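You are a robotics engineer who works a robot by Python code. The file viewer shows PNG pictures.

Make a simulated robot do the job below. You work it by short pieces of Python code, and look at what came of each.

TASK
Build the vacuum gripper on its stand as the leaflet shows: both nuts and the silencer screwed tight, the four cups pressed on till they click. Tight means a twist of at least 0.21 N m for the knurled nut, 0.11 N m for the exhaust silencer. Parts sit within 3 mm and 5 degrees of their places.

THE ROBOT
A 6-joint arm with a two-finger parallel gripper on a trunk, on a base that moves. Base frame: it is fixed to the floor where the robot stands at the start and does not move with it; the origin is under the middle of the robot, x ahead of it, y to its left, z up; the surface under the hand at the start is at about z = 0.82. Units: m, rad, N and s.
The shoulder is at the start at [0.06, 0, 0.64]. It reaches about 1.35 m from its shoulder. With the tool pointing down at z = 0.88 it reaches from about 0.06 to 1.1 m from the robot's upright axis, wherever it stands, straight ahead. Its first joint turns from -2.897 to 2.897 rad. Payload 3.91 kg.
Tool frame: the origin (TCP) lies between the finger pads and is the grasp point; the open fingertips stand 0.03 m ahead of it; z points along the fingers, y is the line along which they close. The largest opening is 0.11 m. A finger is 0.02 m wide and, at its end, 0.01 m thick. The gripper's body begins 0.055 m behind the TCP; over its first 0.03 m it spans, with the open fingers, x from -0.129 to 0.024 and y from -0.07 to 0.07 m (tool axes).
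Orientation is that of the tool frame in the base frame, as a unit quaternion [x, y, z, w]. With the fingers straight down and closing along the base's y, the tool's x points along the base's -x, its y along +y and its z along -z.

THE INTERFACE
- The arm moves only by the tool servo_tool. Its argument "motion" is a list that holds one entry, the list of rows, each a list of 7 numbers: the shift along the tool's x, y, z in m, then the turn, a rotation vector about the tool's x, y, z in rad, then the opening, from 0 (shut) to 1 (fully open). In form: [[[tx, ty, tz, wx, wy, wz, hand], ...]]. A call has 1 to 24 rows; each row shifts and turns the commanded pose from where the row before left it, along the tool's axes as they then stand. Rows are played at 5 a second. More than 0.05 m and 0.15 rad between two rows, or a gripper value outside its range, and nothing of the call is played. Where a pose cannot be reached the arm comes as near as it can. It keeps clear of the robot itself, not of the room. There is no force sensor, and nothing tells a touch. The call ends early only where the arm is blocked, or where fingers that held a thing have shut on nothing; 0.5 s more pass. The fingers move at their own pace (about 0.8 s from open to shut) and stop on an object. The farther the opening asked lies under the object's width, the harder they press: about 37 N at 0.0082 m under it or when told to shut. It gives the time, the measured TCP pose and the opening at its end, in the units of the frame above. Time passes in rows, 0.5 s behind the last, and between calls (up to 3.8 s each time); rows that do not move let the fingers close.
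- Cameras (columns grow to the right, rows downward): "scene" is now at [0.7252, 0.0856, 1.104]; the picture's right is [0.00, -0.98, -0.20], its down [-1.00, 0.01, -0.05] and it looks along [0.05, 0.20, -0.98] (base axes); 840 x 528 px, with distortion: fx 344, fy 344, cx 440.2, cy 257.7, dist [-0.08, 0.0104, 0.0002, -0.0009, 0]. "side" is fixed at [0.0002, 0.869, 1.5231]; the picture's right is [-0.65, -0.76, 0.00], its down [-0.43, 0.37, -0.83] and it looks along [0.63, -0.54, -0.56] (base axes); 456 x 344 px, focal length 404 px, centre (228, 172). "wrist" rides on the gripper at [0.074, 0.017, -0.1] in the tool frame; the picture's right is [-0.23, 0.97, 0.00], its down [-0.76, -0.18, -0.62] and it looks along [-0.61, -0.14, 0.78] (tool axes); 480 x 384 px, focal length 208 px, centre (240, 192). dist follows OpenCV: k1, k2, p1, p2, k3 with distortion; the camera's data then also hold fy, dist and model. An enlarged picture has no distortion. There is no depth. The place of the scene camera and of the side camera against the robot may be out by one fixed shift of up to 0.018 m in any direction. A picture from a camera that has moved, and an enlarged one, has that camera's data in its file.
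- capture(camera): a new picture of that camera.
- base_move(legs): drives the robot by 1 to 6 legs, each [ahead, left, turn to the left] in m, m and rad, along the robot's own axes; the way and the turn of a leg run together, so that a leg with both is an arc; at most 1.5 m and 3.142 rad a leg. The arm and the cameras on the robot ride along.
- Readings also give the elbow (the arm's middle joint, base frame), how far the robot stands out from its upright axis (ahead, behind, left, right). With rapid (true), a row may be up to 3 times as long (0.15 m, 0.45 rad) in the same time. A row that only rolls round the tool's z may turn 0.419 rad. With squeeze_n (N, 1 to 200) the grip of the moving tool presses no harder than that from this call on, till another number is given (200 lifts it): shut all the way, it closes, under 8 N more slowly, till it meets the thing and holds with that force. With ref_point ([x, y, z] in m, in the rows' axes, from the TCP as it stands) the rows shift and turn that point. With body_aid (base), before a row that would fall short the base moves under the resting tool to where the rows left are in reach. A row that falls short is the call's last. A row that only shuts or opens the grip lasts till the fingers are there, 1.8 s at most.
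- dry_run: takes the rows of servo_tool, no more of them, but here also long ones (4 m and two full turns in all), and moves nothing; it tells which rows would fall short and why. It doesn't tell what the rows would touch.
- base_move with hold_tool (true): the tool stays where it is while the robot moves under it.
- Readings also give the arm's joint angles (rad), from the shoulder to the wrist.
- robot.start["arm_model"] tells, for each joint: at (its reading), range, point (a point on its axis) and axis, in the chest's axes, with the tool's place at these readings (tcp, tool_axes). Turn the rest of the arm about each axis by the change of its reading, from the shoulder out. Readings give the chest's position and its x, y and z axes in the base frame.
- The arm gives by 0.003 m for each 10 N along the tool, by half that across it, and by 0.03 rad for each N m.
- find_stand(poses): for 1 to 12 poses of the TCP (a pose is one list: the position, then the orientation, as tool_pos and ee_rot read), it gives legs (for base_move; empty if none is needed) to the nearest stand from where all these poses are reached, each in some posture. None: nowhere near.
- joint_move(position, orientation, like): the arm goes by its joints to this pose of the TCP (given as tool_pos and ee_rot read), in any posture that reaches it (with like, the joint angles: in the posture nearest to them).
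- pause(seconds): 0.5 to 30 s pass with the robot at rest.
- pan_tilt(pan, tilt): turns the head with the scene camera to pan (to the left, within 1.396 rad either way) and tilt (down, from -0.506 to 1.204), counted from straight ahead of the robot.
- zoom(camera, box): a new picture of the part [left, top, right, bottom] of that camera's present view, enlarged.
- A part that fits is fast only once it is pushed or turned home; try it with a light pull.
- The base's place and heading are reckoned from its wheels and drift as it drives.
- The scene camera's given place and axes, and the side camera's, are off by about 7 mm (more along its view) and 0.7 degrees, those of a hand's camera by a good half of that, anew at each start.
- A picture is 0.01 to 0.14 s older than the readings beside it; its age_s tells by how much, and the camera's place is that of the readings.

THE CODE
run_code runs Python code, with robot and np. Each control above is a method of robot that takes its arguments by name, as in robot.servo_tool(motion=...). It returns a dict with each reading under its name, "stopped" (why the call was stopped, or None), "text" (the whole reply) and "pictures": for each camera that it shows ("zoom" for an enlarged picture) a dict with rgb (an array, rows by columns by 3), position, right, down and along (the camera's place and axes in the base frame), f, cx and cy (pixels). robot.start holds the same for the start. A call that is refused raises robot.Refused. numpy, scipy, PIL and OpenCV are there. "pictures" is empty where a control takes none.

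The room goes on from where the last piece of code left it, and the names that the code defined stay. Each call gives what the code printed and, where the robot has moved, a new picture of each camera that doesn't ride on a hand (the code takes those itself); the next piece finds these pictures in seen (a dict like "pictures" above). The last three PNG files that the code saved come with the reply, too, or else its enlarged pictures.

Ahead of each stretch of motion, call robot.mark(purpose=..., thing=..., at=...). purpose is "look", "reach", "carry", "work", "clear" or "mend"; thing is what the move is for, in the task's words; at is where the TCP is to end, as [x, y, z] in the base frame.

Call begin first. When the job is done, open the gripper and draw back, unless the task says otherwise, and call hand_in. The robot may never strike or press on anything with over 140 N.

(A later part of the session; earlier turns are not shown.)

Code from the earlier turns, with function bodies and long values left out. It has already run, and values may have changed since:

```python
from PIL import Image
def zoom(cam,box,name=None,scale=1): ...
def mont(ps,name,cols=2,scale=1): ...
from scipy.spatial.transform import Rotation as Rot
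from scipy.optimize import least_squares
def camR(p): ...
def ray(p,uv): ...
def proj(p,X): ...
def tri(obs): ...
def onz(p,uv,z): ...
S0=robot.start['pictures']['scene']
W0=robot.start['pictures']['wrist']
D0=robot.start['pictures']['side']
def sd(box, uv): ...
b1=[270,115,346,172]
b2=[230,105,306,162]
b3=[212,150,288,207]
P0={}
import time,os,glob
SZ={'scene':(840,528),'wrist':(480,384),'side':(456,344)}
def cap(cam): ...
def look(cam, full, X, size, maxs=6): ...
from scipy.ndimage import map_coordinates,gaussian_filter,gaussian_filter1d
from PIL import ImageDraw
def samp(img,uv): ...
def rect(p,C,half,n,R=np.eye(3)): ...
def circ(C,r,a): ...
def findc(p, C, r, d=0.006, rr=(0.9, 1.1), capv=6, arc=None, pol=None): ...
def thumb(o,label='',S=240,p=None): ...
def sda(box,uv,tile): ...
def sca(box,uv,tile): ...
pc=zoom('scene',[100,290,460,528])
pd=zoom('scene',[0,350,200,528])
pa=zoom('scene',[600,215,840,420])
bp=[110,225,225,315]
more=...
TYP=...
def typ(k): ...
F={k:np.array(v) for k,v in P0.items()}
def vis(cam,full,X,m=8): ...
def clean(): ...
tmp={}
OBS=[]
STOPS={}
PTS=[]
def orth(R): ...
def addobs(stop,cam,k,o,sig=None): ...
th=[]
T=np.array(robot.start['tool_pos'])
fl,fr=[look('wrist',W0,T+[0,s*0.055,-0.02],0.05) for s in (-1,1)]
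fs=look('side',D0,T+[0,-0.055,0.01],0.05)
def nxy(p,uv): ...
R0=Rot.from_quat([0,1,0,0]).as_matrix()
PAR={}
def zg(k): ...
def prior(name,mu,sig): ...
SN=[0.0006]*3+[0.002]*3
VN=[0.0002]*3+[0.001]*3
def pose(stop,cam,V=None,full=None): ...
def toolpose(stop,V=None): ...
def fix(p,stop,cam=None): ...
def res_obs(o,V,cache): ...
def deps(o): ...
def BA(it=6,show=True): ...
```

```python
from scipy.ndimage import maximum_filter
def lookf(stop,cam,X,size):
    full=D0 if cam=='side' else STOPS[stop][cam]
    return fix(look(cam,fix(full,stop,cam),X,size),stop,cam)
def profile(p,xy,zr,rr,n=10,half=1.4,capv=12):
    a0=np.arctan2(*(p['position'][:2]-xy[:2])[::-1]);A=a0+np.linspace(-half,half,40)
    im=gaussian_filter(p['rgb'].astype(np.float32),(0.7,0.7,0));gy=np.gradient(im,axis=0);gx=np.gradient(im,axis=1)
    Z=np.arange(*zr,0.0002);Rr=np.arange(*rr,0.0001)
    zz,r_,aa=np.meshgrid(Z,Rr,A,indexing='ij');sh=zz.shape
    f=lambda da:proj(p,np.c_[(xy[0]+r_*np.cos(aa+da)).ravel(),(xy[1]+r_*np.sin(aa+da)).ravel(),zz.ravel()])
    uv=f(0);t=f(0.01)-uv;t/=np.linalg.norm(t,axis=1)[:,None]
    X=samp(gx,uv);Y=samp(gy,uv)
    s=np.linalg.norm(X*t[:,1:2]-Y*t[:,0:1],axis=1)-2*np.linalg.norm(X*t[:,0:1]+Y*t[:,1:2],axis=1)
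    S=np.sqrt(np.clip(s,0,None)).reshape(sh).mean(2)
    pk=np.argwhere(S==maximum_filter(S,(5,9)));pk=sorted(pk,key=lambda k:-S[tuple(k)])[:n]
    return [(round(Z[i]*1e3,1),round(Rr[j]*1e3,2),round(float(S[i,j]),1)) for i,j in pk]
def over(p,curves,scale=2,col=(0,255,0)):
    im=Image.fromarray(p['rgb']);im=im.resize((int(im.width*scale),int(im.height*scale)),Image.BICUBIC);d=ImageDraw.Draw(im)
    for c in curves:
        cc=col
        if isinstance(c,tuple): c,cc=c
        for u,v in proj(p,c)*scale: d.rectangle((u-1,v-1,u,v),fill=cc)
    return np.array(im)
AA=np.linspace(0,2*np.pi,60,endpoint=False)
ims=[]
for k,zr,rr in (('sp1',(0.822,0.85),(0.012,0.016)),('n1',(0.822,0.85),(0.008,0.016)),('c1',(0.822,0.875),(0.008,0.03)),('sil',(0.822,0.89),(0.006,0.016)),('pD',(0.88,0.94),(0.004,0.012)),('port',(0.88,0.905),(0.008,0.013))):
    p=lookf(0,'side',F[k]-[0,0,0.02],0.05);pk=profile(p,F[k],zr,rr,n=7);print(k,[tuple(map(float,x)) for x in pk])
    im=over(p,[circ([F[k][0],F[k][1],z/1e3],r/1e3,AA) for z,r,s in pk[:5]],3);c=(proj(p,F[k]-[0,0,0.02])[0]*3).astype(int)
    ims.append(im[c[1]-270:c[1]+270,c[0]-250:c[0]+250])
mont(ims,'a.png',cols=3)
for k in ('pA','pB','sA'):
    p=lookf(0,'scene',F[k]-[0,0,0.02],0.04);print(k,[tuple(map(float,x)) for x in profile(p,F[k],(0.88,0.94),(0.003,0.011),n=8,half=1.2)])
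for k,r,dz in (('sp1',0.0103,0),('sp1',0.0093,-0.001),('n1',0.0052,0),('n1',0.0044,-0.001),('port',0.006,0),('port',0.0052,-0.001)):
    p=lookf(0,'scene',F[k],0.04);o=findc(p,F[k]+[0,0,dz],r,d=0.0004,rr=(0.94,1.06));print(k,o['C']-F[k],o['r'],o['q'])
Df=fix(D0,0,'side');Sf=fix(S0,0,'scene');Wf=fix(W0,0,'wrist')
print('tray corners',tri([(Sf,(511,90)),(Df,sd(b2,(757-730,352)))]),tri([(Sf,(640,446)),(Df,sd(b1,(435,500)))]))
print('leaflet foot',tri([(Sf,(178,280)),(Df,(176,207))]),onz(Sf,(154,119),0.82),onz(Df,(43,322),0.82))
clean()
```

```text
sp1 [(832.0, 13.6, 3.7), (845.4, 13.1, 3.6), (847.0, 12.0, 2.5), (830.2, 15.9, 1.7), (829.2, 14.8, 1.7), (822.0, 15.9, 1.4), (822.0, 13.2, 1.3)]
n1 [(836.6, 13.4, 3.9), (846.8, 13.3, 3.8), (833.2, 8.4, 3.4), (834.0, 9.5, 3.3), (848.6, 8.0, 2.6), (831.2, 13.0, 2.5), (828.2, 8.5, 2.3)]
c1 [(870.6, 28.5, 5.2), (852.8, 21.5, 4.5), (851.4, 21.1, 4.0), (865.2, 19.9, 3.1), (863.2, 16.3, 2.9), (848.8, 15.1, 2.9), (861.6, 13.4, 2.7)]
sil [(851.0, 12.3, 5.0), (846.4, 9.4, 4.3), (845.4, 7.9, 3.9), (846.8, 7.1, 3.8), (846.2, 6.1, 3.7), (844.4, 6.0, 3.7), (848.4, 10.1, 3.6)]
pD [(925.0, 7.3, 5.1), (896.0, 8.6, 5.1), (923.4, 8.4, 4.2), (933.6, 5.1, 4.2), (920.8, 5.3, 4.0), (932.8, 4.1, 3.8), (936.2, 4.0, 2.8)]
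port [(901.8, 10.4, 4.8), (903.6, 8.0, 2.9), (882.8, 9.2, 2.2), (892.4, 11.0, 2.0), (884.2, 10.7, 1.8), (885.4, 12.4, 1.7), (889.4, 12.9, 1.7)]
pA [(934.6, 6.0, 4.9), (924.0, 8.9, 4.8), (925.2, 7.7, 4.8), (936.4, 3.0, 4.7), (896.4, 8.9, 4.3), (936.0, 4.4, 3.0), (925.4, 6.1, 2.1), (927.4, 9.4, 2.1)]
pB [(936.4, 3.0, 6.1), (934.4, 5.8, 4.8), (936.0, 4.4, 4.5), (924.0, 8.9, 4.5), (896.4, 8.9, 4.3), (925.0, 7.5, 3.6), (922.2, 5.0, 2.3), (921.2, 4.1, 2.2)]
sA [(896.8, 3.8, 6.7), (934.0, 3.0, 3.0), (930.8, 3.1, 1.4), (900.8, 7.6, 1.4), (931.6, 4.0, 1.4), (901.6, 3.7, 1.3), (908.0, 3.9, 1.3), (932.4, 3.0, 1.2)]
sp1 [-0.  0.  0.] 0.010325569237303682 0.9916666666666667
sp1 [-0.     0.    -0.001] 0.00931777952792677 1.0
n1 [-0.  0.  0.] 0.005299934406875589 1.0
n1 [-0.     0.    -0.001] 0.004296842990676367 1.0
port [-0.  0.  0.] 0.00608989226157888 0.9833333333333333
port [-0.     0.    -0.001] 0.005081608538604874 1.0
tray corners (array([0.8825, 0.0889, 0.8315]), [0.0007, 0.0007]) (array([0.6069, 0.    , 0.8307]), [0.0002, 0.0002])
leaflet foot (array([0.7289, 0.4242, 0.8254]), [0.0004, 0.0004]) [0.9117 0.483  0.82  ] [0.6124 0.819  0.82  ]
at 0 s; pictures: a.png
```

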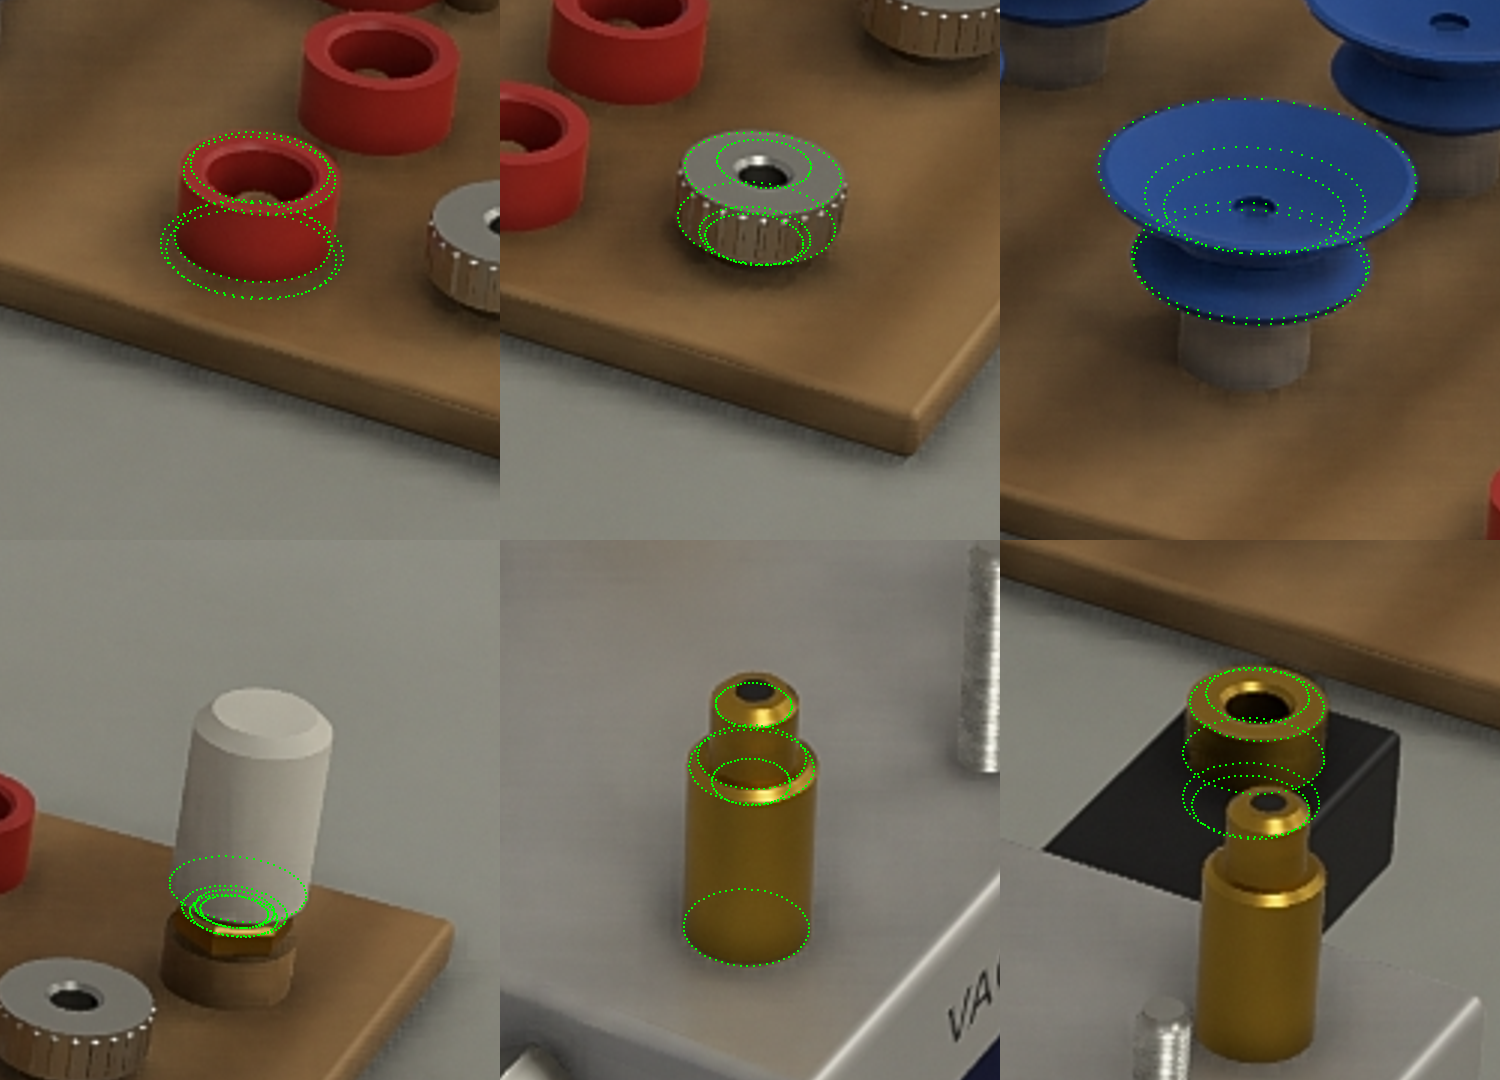

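```python
robot.mark(purpose='look',thing='spacers and the fingers',at=[float(x) for x in robot.start['tool_pos']])
r=robot.pan_tilt(pan=0.0,tilt=0.7)
print(r['text'])
for k,v in r['pictures'].items(): print(k,{a:b for a,b in v.items() if a!='rgb'})
w=cap('wrist');print({a:b for a,b in w.items() if a!='rgb'})
```

```text
time: 1.4
tool_pos: [0.6085, 0.0619, 1.0861]
ee_rot: [0.0, 1.0, 0.0, -0.001]
width: 0.1099
joint angles: [-0.113, -0.072, 0.0, 1.62, 0.0, 1.593, 0.113]
elbow: [0.0657, 0.0017, 1.2354]
robot x, y, heading: [0.0012, -0.0019, 0.001]
stands out: [0.719, 0.305, 0.305, 0.305]
chest position: [0.0609, 0.0, 0.6393]
chest axes: [[1.0, 0.0, -0.0027], [0.0, 1.0, -0.0002], [0.0027, 0.0002, 1.0]]
head pan, tilt: [0.047, 0.525]
cut short: leg 1
{'position': array([0.536 , 0.0801, 1.1864]), 'right': array([0.2275, 0.9738, 0.0005]), 'down': array([ 0.7626, -0.1785,  0.6218]), 'along': array([ 0.6056, -0.141 , -0.7832]), 'f': 207.9, 'cx': 240.0, 'cy': 192.0, 'age_s': 0.118}
at 1 s; pictures: scene, side
```

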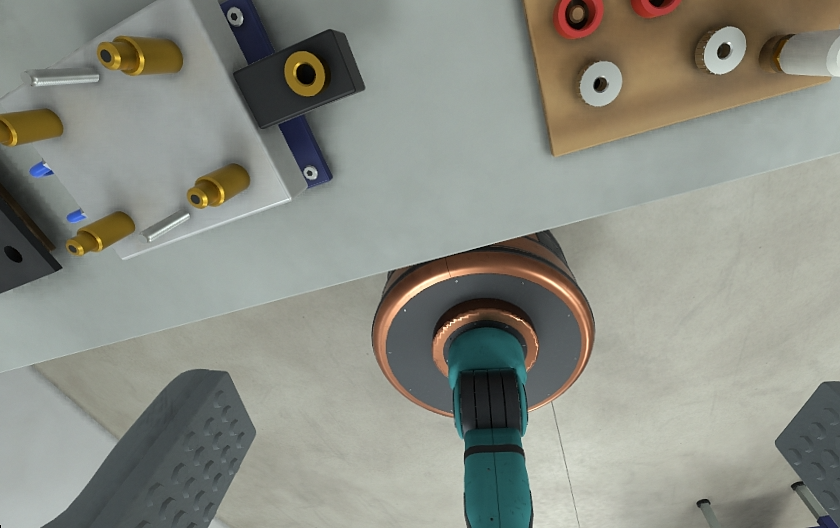

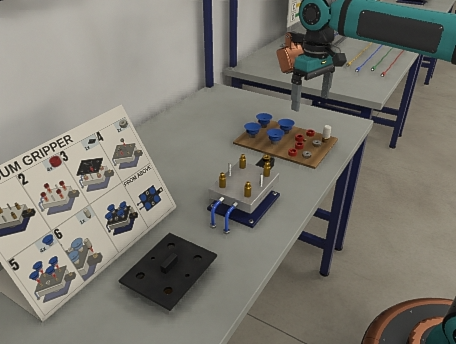

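```python
print({k:v for k,v in r.items() if k not in('pictures','text')})
s=seen['scene'];print({a:b for a,b in s.items() if a!='rgb'})
r2=robot.capture(camera='scene');print(r2['text'])
p=zoom('side',[266,20,346,82]);mont([p],'a.png',cols=1,scale=3)
```

```text
{'stopped': None, 'time': 1.4, 'tool_pos': [0.6085, 0.0619, 1.0861], 'ee_rot': [0.0, 1.0, 0.0, -0.001], 'width': 0.1099, 'joint angles': [-0.113, -0.072, 0.0, 1.62, 0.0, 1.593, 0.113], 'elbow': [0.0657, 0.0017, 1.2354], 'robot x, y, heading': [0.0012, -0.0019, 0.001], 'stands out': [0.719, 0.305, 0.305, 0.305], 'chest position': [0.0609, 0.0, 0.6393], 'chest axes': [[1.0, 0.0, -0.0027], [0.0, 1.0, -0.0002], [0.0027, 0.0002, 1.0]], 'head pan, tilt': [0.047, 0.525], 'cut short': 'leg 1'}
{'position': array([0.6573, 0.068 , 1.1032]), 'right': array([ 0.0001, -0.9989, -0.0459]), 'down': array([-0.8646, -0.0232,  0.5019]), 'along': array([-0.5024,  0.0396, -0.8637]), 'f': 344.0, 'cx': 440.2, 'cy': 257.7, 'fy': 344.0, 'dist': array([-0.08  ,  0.0104,  0.0002, -0.0009,  0.    ]), 'model': 'radial', 'age_s': 0.118}
taken
at 1 s; pictures: a.png
```

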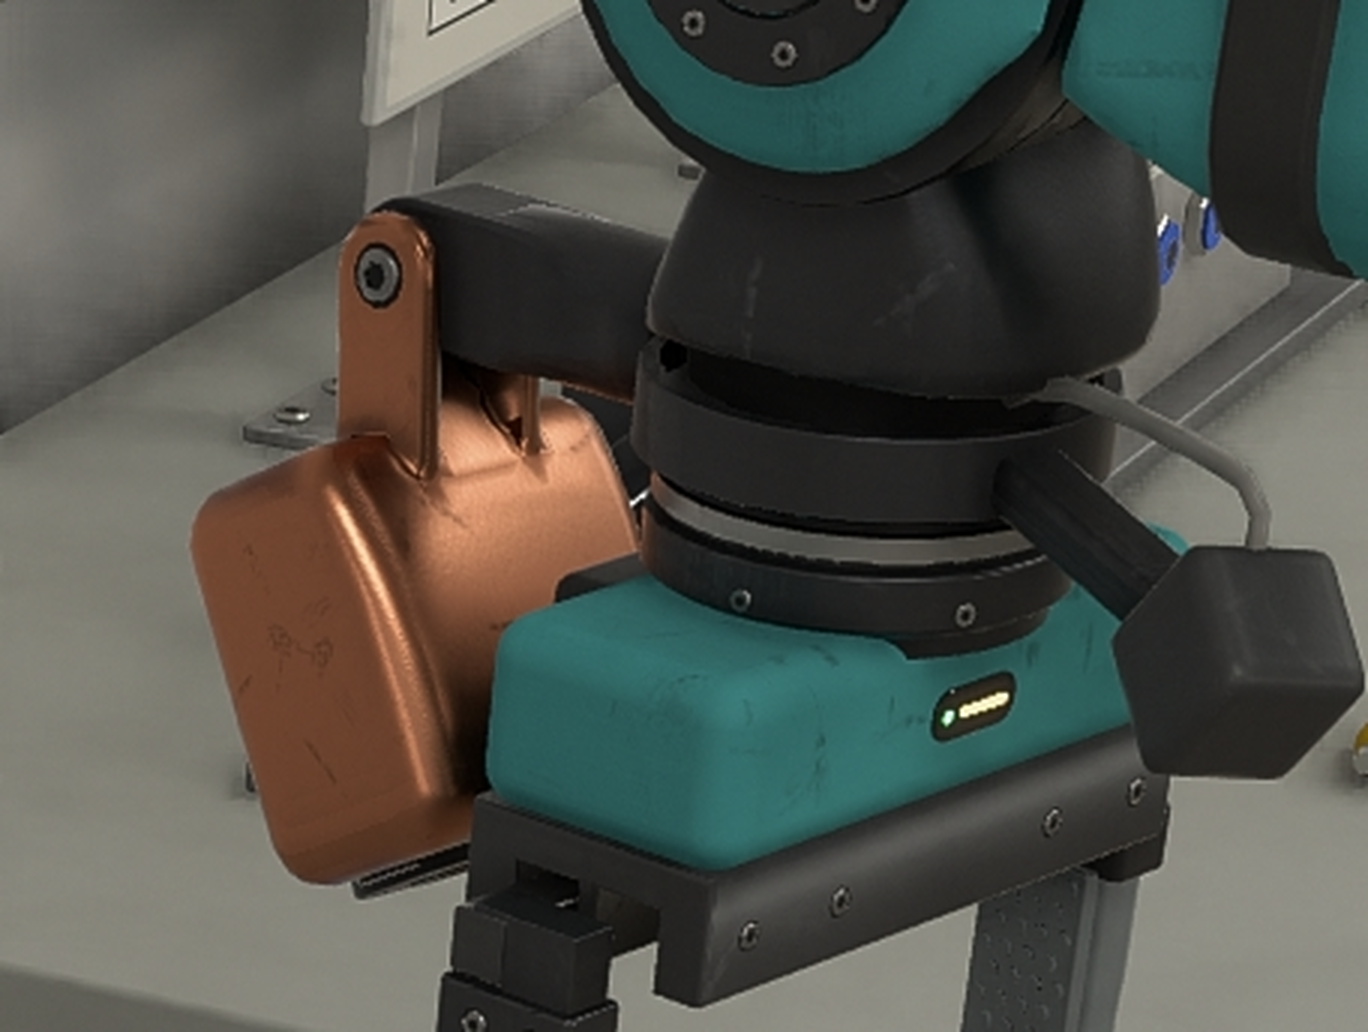

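```python
def newstop(r):
    global cur
    cur=max(STOPS)+1
    STOPS[cur]=dict(tcp=np.array(r['tool_pos']),q=np.array(r['ee_rot']),width=r['width'],j=r['joint angles'],scene=cap('scene'),wrist=cap('wrist'),cmd=globals().get('CMD',np.zeros(5)).copy())
    return cur
def measure(keys,cams=('scene','wrist'),d=0.003,minq=0.45,png='m.png',add=True,rr=(0.97,1.03),S=200):
    th=[];out={}
    for cam in cams:
        full=fix(D0 if cam=='side' else STOPS[cur][cam],cur,cam)
        for k in keys:
            if not vis(cam,full,F[k]): continue
            T_=TYP[typ(k)];p=lookf(cur,cam,F[k],T_['r']*2+2*d+0.006)
            o=findc(p,F[k],T_['r'],d=d,rr=rr,**T_['kw']);good=o is not None and o['q']>=minq and abs(o['r']/T_['r']-1)<0.06
            if o is not None: out[cam,k]=o
            if good:
                if add: addobs(cur,cam,k,o)
                th.append(thumb(o,cam[:2]+' '+k,S))
    if png and th: mont(th,png,cols=min(7,len(th)))
    clean();return out
newstop(r)
out=measure(list(F),cams=('scene',),d=0.005,minq=0.6)
tt,RR=toolpose(0)
ims=[];fp={}
for s_ in(-1,1):
    p=lookf(1,'scene',tt+RR@[0,s_*0.055,0.027],0.022);fp[s_]=p
    L=np.linspace(0,1,30)[:,None]
    ed=[np.array([-0.01,s_*0.055,0.03])+L*[0.02,0,0],np.array([-0.01,s_*0.055,0.03])+L*[0,0,-0.03],np.array([0.01,s_*0.055,0.03])+L*[0,0,-0.03]]
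    ims.append(over(p,[tt+e@RR.T for e in ed],1))
mont(ims,'a.png');clean()
```

```text
at 1 s; pictures: m.png, a.png
```

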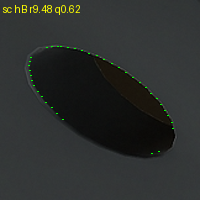

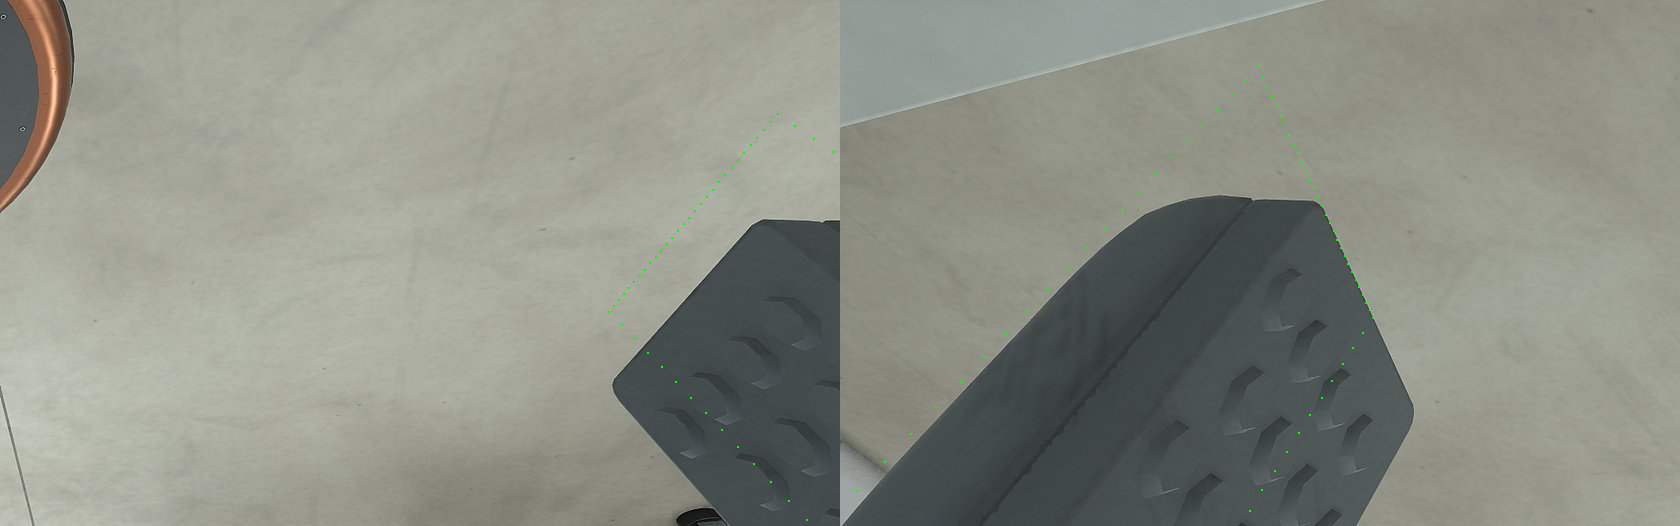

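```python
OBS[:]=[o for o in OBS if o['stop']!=1]
out=measure([k for k in F if k[0]!='h'],cams=('scene',),d=0.018,minq=0.6,rr=(0.95,1.05))
for k,o in out.items(): print(k,((o['C']-F[k[1]])*1e3).round(2),round(o['r']/TYP[typ(k[1])]['r'],4),round(o['q'],2))
```

```text
('scene', 'n1') [-7.66 -2.42  0.  ] 1.0073 0.96
('scene', 'n2') [-7.49 -2.98  0.  ] 1.0067 0.98
('scene', 'port') [-7.46 -0.76  0.  ] 1.0116 1.0
('scene', 'pA') [-7.18  0.54  0.  ] 1.0174 1.0
('scene', 'pB') [-8.22  0.32  0.  ] 1.0196 1.0
('scene', 'pD') [-8.71  2.01  0.  ] 1.0248 1.0
('scene', 'sA') [-7.26  1.41  0.  ] 1.0147 0.94
('scene', 'sB') [-8.62  1.1   0.  ] 1.017 0.96
at 1 s; pictures: m.png
```

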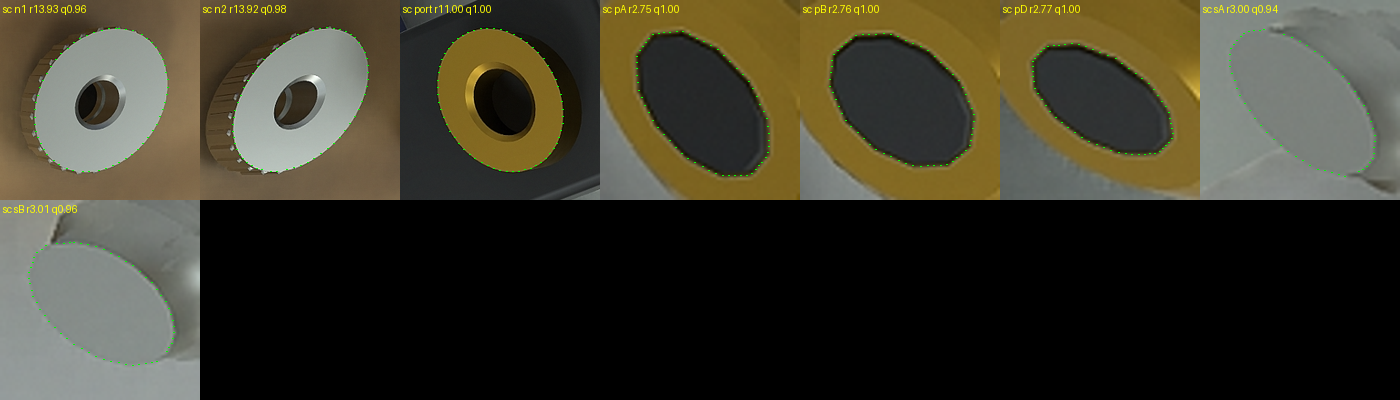

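```python
for p,uv,X in ((fp[-1],(762,219),(-0.01,-0.055,0.03)),(fp[-1],(610,386),(0.01,-0.055,0.03)),(fp[1],(1321-840,201),(-0.01,0.055,0.03)),(fp[1],(1416-840,411),(0.01,0.055,0.03))):
    PTS.append(dict(stop=1,cam='scene',xy=nxy(p,uv),X=np.array(X),sig=0.0004))
out=measure(['sp1','sp2','sp3','n1','n2','port','pA','pB','sA','sB'],cams=('wrist',),d=0.003,minq=0.6,png=None)
BA(10)
for k in ('s0','s1','v0','v1'): print(k,PAR[k]['v']*1e3)
V={k:v['v'] for k,v in PAR.items()}
for o in PTS: print(o['cam'],o['X'],res_obs(o,V,{})*o['sig']*1e3)
for k in F: print(k,F[k],PAR['xy_'+k]['sd'])
```

```text
median rms 0.13 bad []
m_wrist [-1.33 -4.63 -6.31  5.93 -0.36 -4.25] [0.31 0.33 0.51 1.53 1.46 1.58]
m_scene [ -3.32  -2.63 -10.42  11.98  -3.17   6.04] [4.37 1.27 0.79 1.62 1.4  1.71]
m_side [-2.21  7.97 18.96 -0.17  1.99  2.12] [2.31 1.21 4.   0.82 1.87 1.41]
b_scene [  1.04   4.51 -13.86] [1.31 4.36 0.94]
z_sp [846.22] [1.]
r_sp [13.83] [0.05]
z_n [847.21] [0.99]
r_n [13.84] [0.05]
z_c [870.82] [0.97]
r_c [28.61] [0.12]
z_port [902.45] [0.82]
r_port [10.88] [0.04]
z_p [936.26] [0.72]
r_p [2.7] [0.01]
z_s [934.12] [0.73]
r_s [2.96] [0.02]
z_h [853.97] [0.99]
r_h [9.46] [0.09]
r_hs [4.67] [0.12]
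z_sil [887.65] [0.93]
r_sil [9.36] [0.07]
s0 [-0.0467 -0.0032  0.025   0.1679  0.0622  0.1767]
s1 [ 0.0121  0.0068  0.027   0.1477 -0.2235  0.0931]
v0 [-0.037   0.0433  0.0037  0.2032  0.121  -0.0081]
v1 [ 0.0379 -0.0397 -0.015  -0.1574 -0.2409  0.0594]
wrist [ 0.01  -0.055  0.03 ] [ 0.0644 -0.3355]
wrist [-0.01  -0.055  0.03 ] [0.3353 0.4554]
wrist [0.01  0.055 0.03 ] [-0.2071 -0.1839]
wrist [-0.01   0.055  0.03 ] [-0.417  -0.4818]
side [-0.01  -0.055  0.03 ] [-0.5575 -0.0849]
side [ 0.01  -0.055  0.03 ] [ 0.2815 -0.0426]
side [0.01  0.055 0.03 ] [-0.0049  0.2081]
scene [-0.01  -0.055  0.03 ] [ 0.2924 -0.3853]
scene [ 0.01  -0.055  0.03 ] [-0.304   0.3935]
scene [-0.01   0.055  0.03 ] [-0.2933 -0.4351]
scene [0.01  0.055 0.03 ] [0.2021 0.5769]
sp1 [0.6984 0.0002 0.8462] [0.0006 0.0006]
sp2 [ 0.7125 -0.0481  0.8462] [0.0006 0.0007]
sp3 [ 0.746  -0.0863  0.8462] [0.0007 0.0008]
n1 [ 0.6577 -0.0192  0.8472] [0.0005 0.0006]
n2 [ 0.6812 -0.0971  0.8472] [0.0006 0.0008]
c1 [ 0.7841 -0.0088  0.8708] [0.0008 0.0007]
c2 [0.864  0.0167 0.8708] [0.0011 0.0008]
c3 [ 0.8096 -0.0887  0.8708] [0.0009 0.0009]
c4 [ 0.8895 -0.0632  0.8708] [0.0012 0.0009]
port [0.6646 0.1552 0.9024] [0.0005 0.0006]
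pA [0.6775 0.235  0.9363] [0.0006 0.0008]
pB [0.6079 0.2128 0.9363] [0.0006 0.0007]
pC [0.6463 0.3328 0.9363] [0.0008 0.0011]
pD [0.5767 0.3107 0.9363] [0.0007 0.001 ]
sA [0.6713 0.2868 0.9341] [0.0007 0.0009]
sB [0.5829 0.2587 0.9341] [0.0007 0.0008]
sp4 [ 0.7433 -0.1409  0.8462] [0.0008 0.001 ]
hA [0.594  0.5295 0.854 ] [0.0011 0.0018]
hB [0.5242 0.5074 0.854 ] [0.0011 0.0017]
hC [0.5629 0.6274 0.854 ] [0.0013 0.0021]
hD [0.4932 0.6052 0.854 ] [0.0014 0.002 ]
hsA [0.5878 0.5815 0.854 ] [0.0012 0.002 ]
hsB [0.4993 0.5534 0.854 ] [0.0013 0.0019]
sil [ 0.6824 -0.1448  0.8876] [0.0007 0.001 ]
at 1 s; pictures: 164_zoom.png, 165_zoom.png, 166_zoom.png
```

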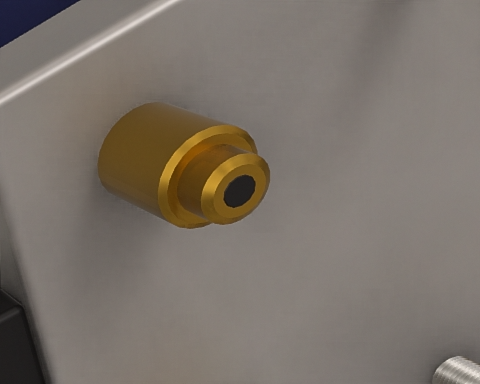

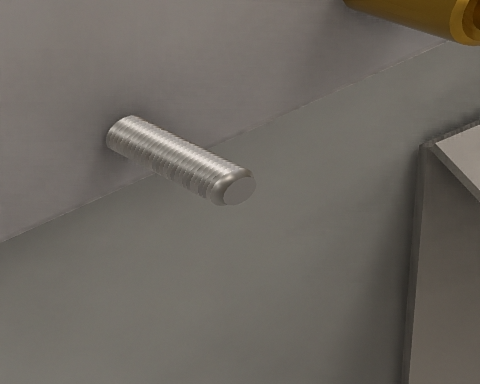

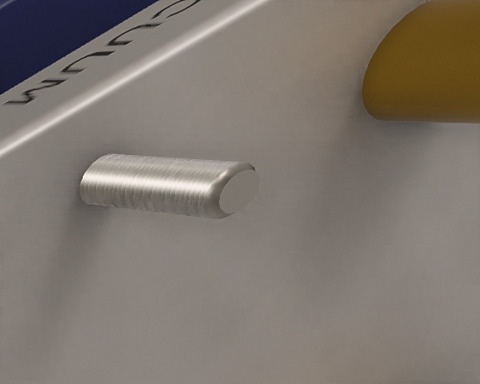

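```python
CMD=np.array([0.6085,0.0619,1.0861,0.0,0.11])
def Ry(yaw): return Rot.from_rotvec([0,0,yaw]).as_matrix()@R0
def sm(u): u=np.clip(u,0,1);return u*u*(3-2*u)
def plan(segs):
    # segs: (target[5] with None = keep, duration, overlap with the one before)
    c=CMD.copy();t=0;L=[]
    for tg,T,ov in segs:
        n=np.array([c[i] if v is None else v for i,v in enumerate(tg)],float);t0=max(0,t-ov);L.append((t0,T,n-c));t=max(t,t0+T);c=n
    N=int(np.ceil(t/0.2-1e-6));ts=np.arange(1,N+1)*t/N
    return np.array([CMD+sum(d*sm((x-t0)/T) for t0,T,d in L) for x in ts])
def rows_of(path):
    c=CMD.copy();rows=[]
    for n in path:
        d=Ry(c[3]).T@(n[:3]-c[:3]);rows.append([float(x) for x in (*d,0,0,-(n[3]-c[3]),np.clip(n[4]/0.11,0,1))]);c=n
    return rows
def yaw_of(q):
    R=Rot.from_quat(q).as_matrix();return np.arctan2(-R[1,0],-R[0,0])
def play(path,**kw):
    global CMD,last
    path=np.array(path,float)
    for a in rows_of(path):
        assert np.linalg.norm(a[:3])<=0.05 and (abs(a[5])<=0.15 or (abs(a[5])<=0.419 and np.linalg.norm(a[:2])<1e-9)),a
    for i in range(0,len(path),24):
        seg=path[i:i+24];last=robot.servo_tool(motion=[rows_of(seg)],**kw);CMD=seg[-1].copy()
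        ex={k:v for k,v in last.items() if k not in robot.start and k!='pictures'}
        if last['stopped'] or ex: print('!!',last['stopped'],ex)
        if last['stopped']: raise RuntimeError(last['text'])
    R=Rot.from_quat(last['ee_rot']).as_matrix()
    print('t',last['time'],'cmd',CMD,'err mm',((np.array(last['tool_pos'])-CMD[:3])*1e3).round(1),'dyaw %.4f'%((yaw_of(last['ee_rot'])-CMD[3]+np.pi)%(2*np.pi)-np.pi),'tilt',R[:2,2],'w',last['width'],'j7',last['joint angles'][6])
    return last
def go(*segs,**kw): return play(plan(segs),**kw)
def mark(p,t,at): robot.mark(purpose=p,thing=t,at=[round(float(x),4) for x in at[:3]])
N=None
tg=[*F['sp1'][:2],0.894]
mark('reach','red spacer',[*tg[:2],0.863])
go(([tg[0],tg[1],N,N,0.038],1.4,0),([N,N,tg[2],N,N],1.8,1.4))
newstop(last)
print(last['pictures'].keys())
out=measure([k for k in F if k[0]!='h'],d=0.005,minq=0.5,rr=(0.93,1.04))
mont([STOPS[cur]['wrist']],'w.png',cols=1,scale=1.5)
```

```text
!! None {"joints allow a turn about the tool's z of": [2.967, -2.967]}
t 4.2 cmd [0.6984 0.0002 0.894  0.     0.038 ] err mm [-0.6  0.6  2.4] dyaw 0.0000 tilt [-0.004  0.004] w 0.0378 j7 0.0
dict_keys([])
at 4 s; pictures: scene, side, m.png, w.png
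```

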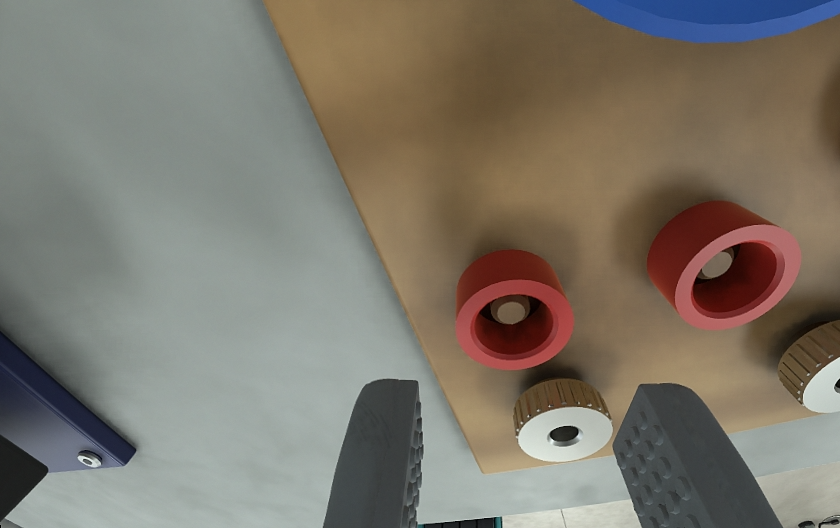

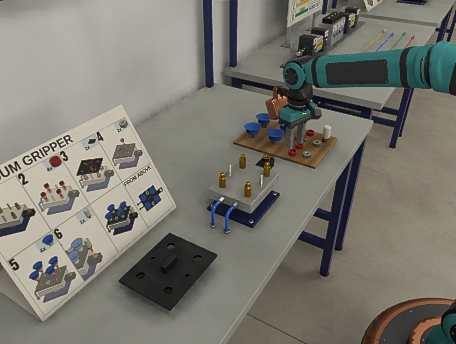

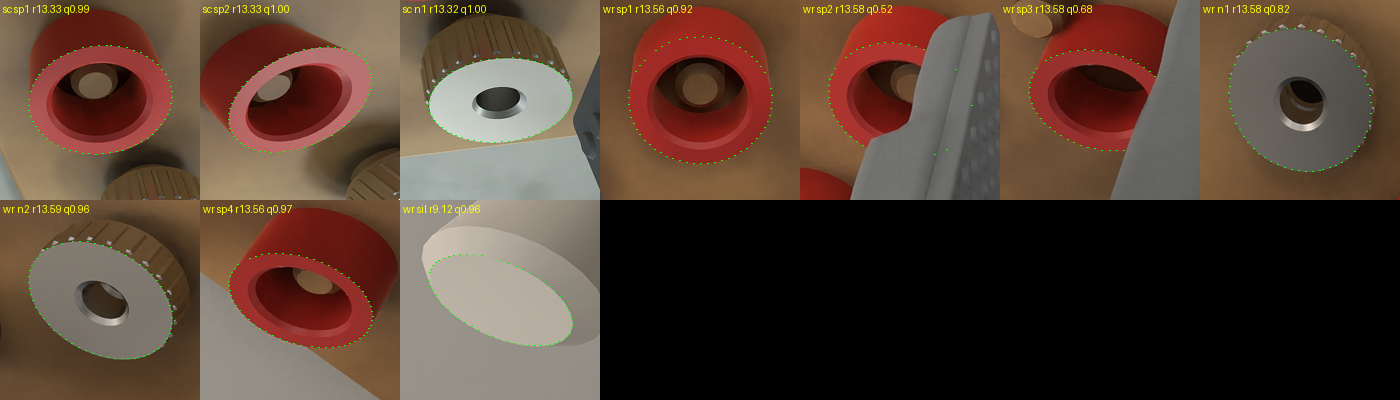

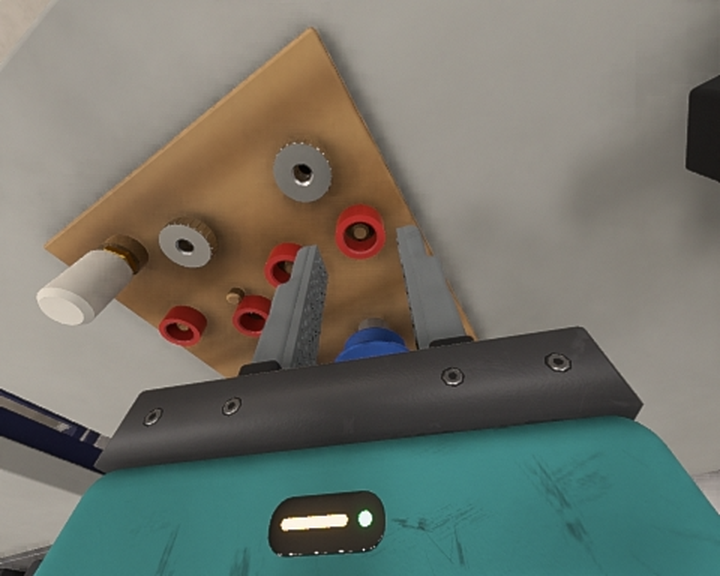

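```python
robot.start["joints allow a turn about the tool's z of"]=None
prior('fing',[0,0,0],[0.001,0.001,0.0003])
_res=res_obs
def res_obs(o,V,cache):
    if 'X' in o:
        o=dict(o);o['X']=o['X']+np.sign(o['X'])*V['fing']
    return _res(o,V,cache)
_deps=deps
def deps(o): return _deps(o)+(['fing'] if 'X' in o else [])
for o in PTS:
    if o['cam']!='side': o['sig']=0.0002
SN=[0.001]*3+[0.003]*3
for k in('s0','s1'): PAR[k]['sig']=np.array(SN)
BA(8)
for k in ('fing','s0','s1','s2','v0','v1','v2'): print(k,PAR[k]['v']*1e3)
V={k:v['v'] for k,v in PAR.items()}
for o in PTS: print(o['cam'],o['X'],res_obs(o,V,{})*o['sig']*1e3)
def rel(k,stop=None):
    t,R=toolpose(stop or cur);return R.T@((F[k] if isinstance(k,str) else k)-t)
print(toolpose(cur),F['sp1'],rel('sp1'))
for s in STOPS:
    R=Rot.from_quat(STOPS[s]['q']).as_matrix()
    print(s,[ (R.T@(STOPS[s][c]['position']-STOPS[s]['tcp']),Rot.from_matrix(R.T@orth(camR(STOPS[s][c]))).as_rotvec()) for c in('wrist','scene')])
print(last['text'])
```

```text
median rms 0.15 bad [(0, 'wrist', None, np.float64(4.6))]
m_wrist [-0.87 -4.41 -8.64  4.87 -2.82 -1.47] [0.23 0.35 0.78 1.64 1.18 1.31]
m_scene [-2.9  -3.42 -9.59 12.5  -3.31  8.25] [4.37 1.25 0.76 1.77 1.31 1.31]
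m_side [-7.5  10.18  5.56  0.46  4.04  3.81] [2.45 1.31 5.47 0.78 1.78 1.35]
b_scene [  2.22   4.24 -12.09] [1.31 4.35 1.05]
z_sp [843.63] [0.97]
r_sp [14.02] [0.07]
z_n [844.61] [0.97]
r_n [14.02] [0.07]
z_c [868.65] [0.93]
r_c [29.] [0.15]
z_port [900.55] [0.8]
r_port [11.04] [0.05]
z_p [934.82] [0.73]
r_p [2.74] [0.02]
z_s [932.69] [0.74]
r_s [3.] [0.02]
z_h [851.45] [0.99]
r_h [9.6] [0.09]
r_hs [4.73] [0.12]
z_sil [885.45] [0.86]
r_sil [9.48] [0.06]
fing [-0.374   1.0858 -0.0157]
s0 [ 0.2326 -0.5481 -0.0035 -0.1273  0.1576  1.0304]
s1 [ 0.2253 -0.5955  0.0092  0.0521 -0.3715  0.9048]
s2 [-0.5515  1.0605  0.1258  0.5699 -0.1561 -1.2746]
v0 [-0.1296  0.4339  0.0536  0.3099 -0.0465 -1.0486]
v1 [-0.2484  0.5245  0.1818  1.0277  0.5464 -0.9712]
v2 [ 0.3798 -0.9549 -0.2453 -0.7415 -0.4653  1.9084]
wrist [ 0.01  -0.055  0.03 ] [-0.0186  0.1919]
wrist [-0.01  -0.055  0.03 ] [-0.1244  0.1225]
wrist [0.01  0.055 0.03 ] [-0.0857 -0.052 ]
wrist [-0.01   0.055  0.03 ] [-0.2344 -1.2708]
side [-0.01  -0.055  0.03 ] [-0.0845  0.1468]
side [ 0.01  -0.055  0.03 ] [-0.0124 -0.1613]
side [0.01  0.055 0.03 ] [-0.4051  0.4043]
scene [-0.01  -0.055  0.03 ] [-0.1359 -0.1518]
scene [ 0.01  -0.055  0.03 ] [-0.0593 -0.0615]
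scene [-0.01   0.055  0.03 ] [-0.248   0.0303]
scene [0.01  0.055 0.03 ] [-0.0328  0.2873]
(array([0.6972, 0.0019, 0.8965]), array([[-1.    ,  0.0013, -0.0038],
       [ 0.0013,  1.    ,  0.0046],
       [ 0.0038,  0.0046, -1.    ]])) [ 0.6999 -0.0015  0.8436] [-0.0029 -0.0036  0.0529]
0 [(array([ 0.0725,  0.0182, -0.1003]), array([-0.4784, -0.6014,  1.7243])), (array([-0.1168,  0.0239, -0.0178]), array([-0.116 , -0.2016, -1.559 ]))]
1 [(array([ 0.0727,  0.0182, -0.1002]), array([-0.4792, -0.6023,  1.7241])), (array([-0.0488,  0.0061, -0.0172]), array([-0.4468,  0.3764, -1.5433]))]
2 [(array([ 0.073 ,  0.0152, -0.0984]), array([-0.4795, -0.6029,  1.7214])), (array([-0.0472,  0.0052, -0.0162]), array([-0.4456,  0.3762, -1.543 ]))]
time: 4.2
tool_pos: [0.6978, 0.0008, 0.8964]
ee_rot: [0.0, 1.0, 0.002, -0.002]
width: 0.0378
joint angles: [0.0, 0.089, 0.0, 1.792, 0.003, 1.26, 0.0]
elbow: [0.1581, -0.0004, 1.2243]
joints allow a turn about the tool's z of: [2.967, -2.967]
robot x, y, heading: [0.0012, -0.0019, 0.001]
stands out: [0.807, 0.305, 0.305, 0.305]
chest position: [0.0613, -0.0001, 0.6393]
chest axes: [[1.0, 0.0, -0.0033], [0.0, 1.0, 0.0], [0.0033, 0.0, 1.0]]
head pan, tilt: [0.047, 0.525]
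at 4 s; pictures: none, as the robot has not moved
```

```python
EX={}
for nm,st,cam in (('wrist',1,'wrist'),('scene',1,'scene'),('scene0',0,'scene')):
    t,R=pose(st,cam);tt,RR=toolpose(st);EX[nm]=(RR.T@(t-tt),RR.T@R)
print(EX)
for k in ('m_wrist','m_scene','b_scene','v0','v1','v2'): PAR.pop(k)
prior('m_wrist',np.zeros(6),0.02);prior('m_scene',np.zeros(6),0.02);prior('b_scene',np.zeros(3),1e-4);prior('v0',np.zeros(6),0.02)
VN=[0.00005]*3+[0.0004]*3
def toolpose(stop,V=None):
    n='s%s'%stop;s=V[n] if V is not None else (PAR[n]['v'] if n in PAR else np.zeros(6))
    return STOPS[stop]['tcp']+s[:3],Rot.from_rotvec(s[3:]).as_matrix()@Rot.from_quat(STOPS[stop]['q']).as_matrix()
def pose(stop,cam,V=None):
    g=(lambda n,d=6:V[n] if n in V else np.zeros(d)) if V is not None else (lambda n,d=6:PAR[n]['v'] if n in PAR else np.zeros(d))
    if cam=='side': t,R=D0['position'],D0['_R']
    else:
        tt,RR=toolpose(stop,V);e=EX['scene0' if (cam=='scene' and stop==0) else cam];t=tt+RR@e[0];R=RR@e[1]
    m=g('m_'+cam)+(g('v%s'%stop) if cam=='scene' else 0)
    return t+R@m[:3],R@Rot.from_rotvec(m[3:]).as_matrix()
PAR['r_sp']['mu'][:]=0.014;PAR['r_sp']['sig'][:]=1e-5
PTS[:]=[o for o in PTS if not(o['cam']=='wrist' and o['X'][0]<0 and o['X'][1]>0)]
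BA(8)
for k in ('fing','s0','s1','s2','v0','v1','v2'): print(k,PAR[k]['v']*1e3)
V={k:v['v'] for k,v in PAR.items()}
for o in PTS: print(o['cam'],o['X'],res_obs(o,V,{})*o['sig']*1e3)
print(toolpose(cur),F['sp1'],rel('sp1'))
def fingers(w,stop=None):
    tt,RR=toolpose(stop or cur);a,b,c=PAR['fing']['v'];L=np.linspace(0,1,20)[:,None];ed=[]
    for s_ in(-1,1):
        y=s_*(w/2+b);x=0.01+a
        ed+=[np.array([-x,y,0.03])+L*[2*x,0,0],np.array([-x,y,0.03])+L*[0,0,-0.02],np.array([x,y,0.03])+L*[0,0,-0.02]]
    return [tt+e@RR.T for e in ed]
tt,RR=toolpose(cur);fz={c:lookf(cur,c,tt+RR@[0,0,0.028],0.04 if c=='scene' else 0.03) for c in('scene','wrist')}
mont([over(fz['scene'],fingers(0.0378),2)],'a.png',cols=1);mont([over(fz['wrist'],fingers(0.0378),2.5)],'b.png',cols=1)
```

```text
{'wrist': (array([ 0.0815,  0.0194, -0.1042]), array([[-0.2281, -0.7646, -0.6028],
       [ 0.9736, -0.1777, -0.1429],
       [ 0.0021, -0.6195,  0.785 ]])), 'scene': (array([-0.0585,  0.0135, -0.012 ]), array([[ 0.0096,  0.8715,  0.4903],
       [-0.9989, -0.0141,  0.0445],
       [ 0.0457, -0.4902,  0.8704]])), 'scene0': (array([-0.1218,  0.0294, -0.0159]), array([[ 0.009 ,  0.9977, -0.0675],
       [-0.9787,  0.0227,  0.2041],
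       [ 0.2051,  0.0642,  0.9766]]))}
median rms 0.14 bad []
m_side [-5.39  9.56  6.06 -0.13  1.97  2.07] [2.51 1.12 1.89 0.78 2.   1.49]
z_sp [844.21] [0.68]
r_sp [14.] [0.01]
z_n [845.2] [0.68]
r_n [14.01] [0.02]
z_c [869.11] [0.73]
r_c [28.96] [0.07]
z_port [901.12] [0.67]
r_port [11.02] [0.02]
z_p [935.35] [0.67]
r_p [2.74] [0.01]
z_s [933.18] [0.68]
r_s [2.99] [0.01]
z_h [852.04] [0.73]
r_h [9.58] [0.08]
r_hs [4.72] [0.12]
z_sil [886.2] [0.71]
r_sil [9.45] [0.04]
m_wrist [-0.42  0.35  0.42  1.42  2.66 -2.11] [0.26 0.36 0.31 1.77 1.42 1.7 ]
m_scene [-0.17  0.25  0.3   0.53  0.69 -2.5 ] [0.19 0.22 0.3  1.83 1.6  1.59]
b_scene [0. 0. 0.] [0.1 0.1 0.1]
fing [-0.4292  0.8443 -0.0126]
s0 [ 0.3956  0.2174  0.4341 -0.347   0.6977  0.6111]
s1 [ 0.4297  0.2405  0.3872 -0.6549 -0.2526  0.6183]
s2 [-0.906  -0.5294 -0.6953 -0.8845 -0.9753  0.463 ]
v0 [-0.2401  0.0982 -0.0663 -0.5751 -0.9928 -0.4804]
v1 [-0.0065 -0.0092 -0.01    0.0904 -0.0246 -0.0054]
v2 [ 0.0065  0.0092  0.01   -0.0899  0.0253  0.0046]
wrist [ 0.01  -0.055  0.03 ] [ 0.0949 -0.0122]
wrist [-0.01  -0.055  0.03 ] [-0.0876 -0.0999]
wrist [0.01  0.055 0.03 ] [-0.0867  0.0546]
side [-0.01  -0.055  0.03 ] [0.115  0.1808]
side [ 0.01  -0.055  0.03 ] [ 0.0871 -0.1332]
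side [0.01  0.055 0.03 ] [-0.3829  0.2734]
scene [-0.01  -0.055  0.03 ] [-0.029  -0.0459]
scene [ 0.01  -0.055  0.03 ] [0.0308 0.0335]
scene [-0.01   0.055  0.03 ] [-0.1184 -0.1134]
scene [0.01  0.055 0.03 ] [0.0376 0.1442]
(array([0.6969, 0.0003, 0.8957]), array([[-1.    , -0.0005, -0.003 ],
       [-0.0005,  1.    ,  0.0031],
       [ 0.003 ,  0.0031, -1.    ]])) [ 0.7001 -0.0003  0.8442] [-0.0033 -0.0007  0.0515]
at 4 s; pictures: a.png, b.png
```

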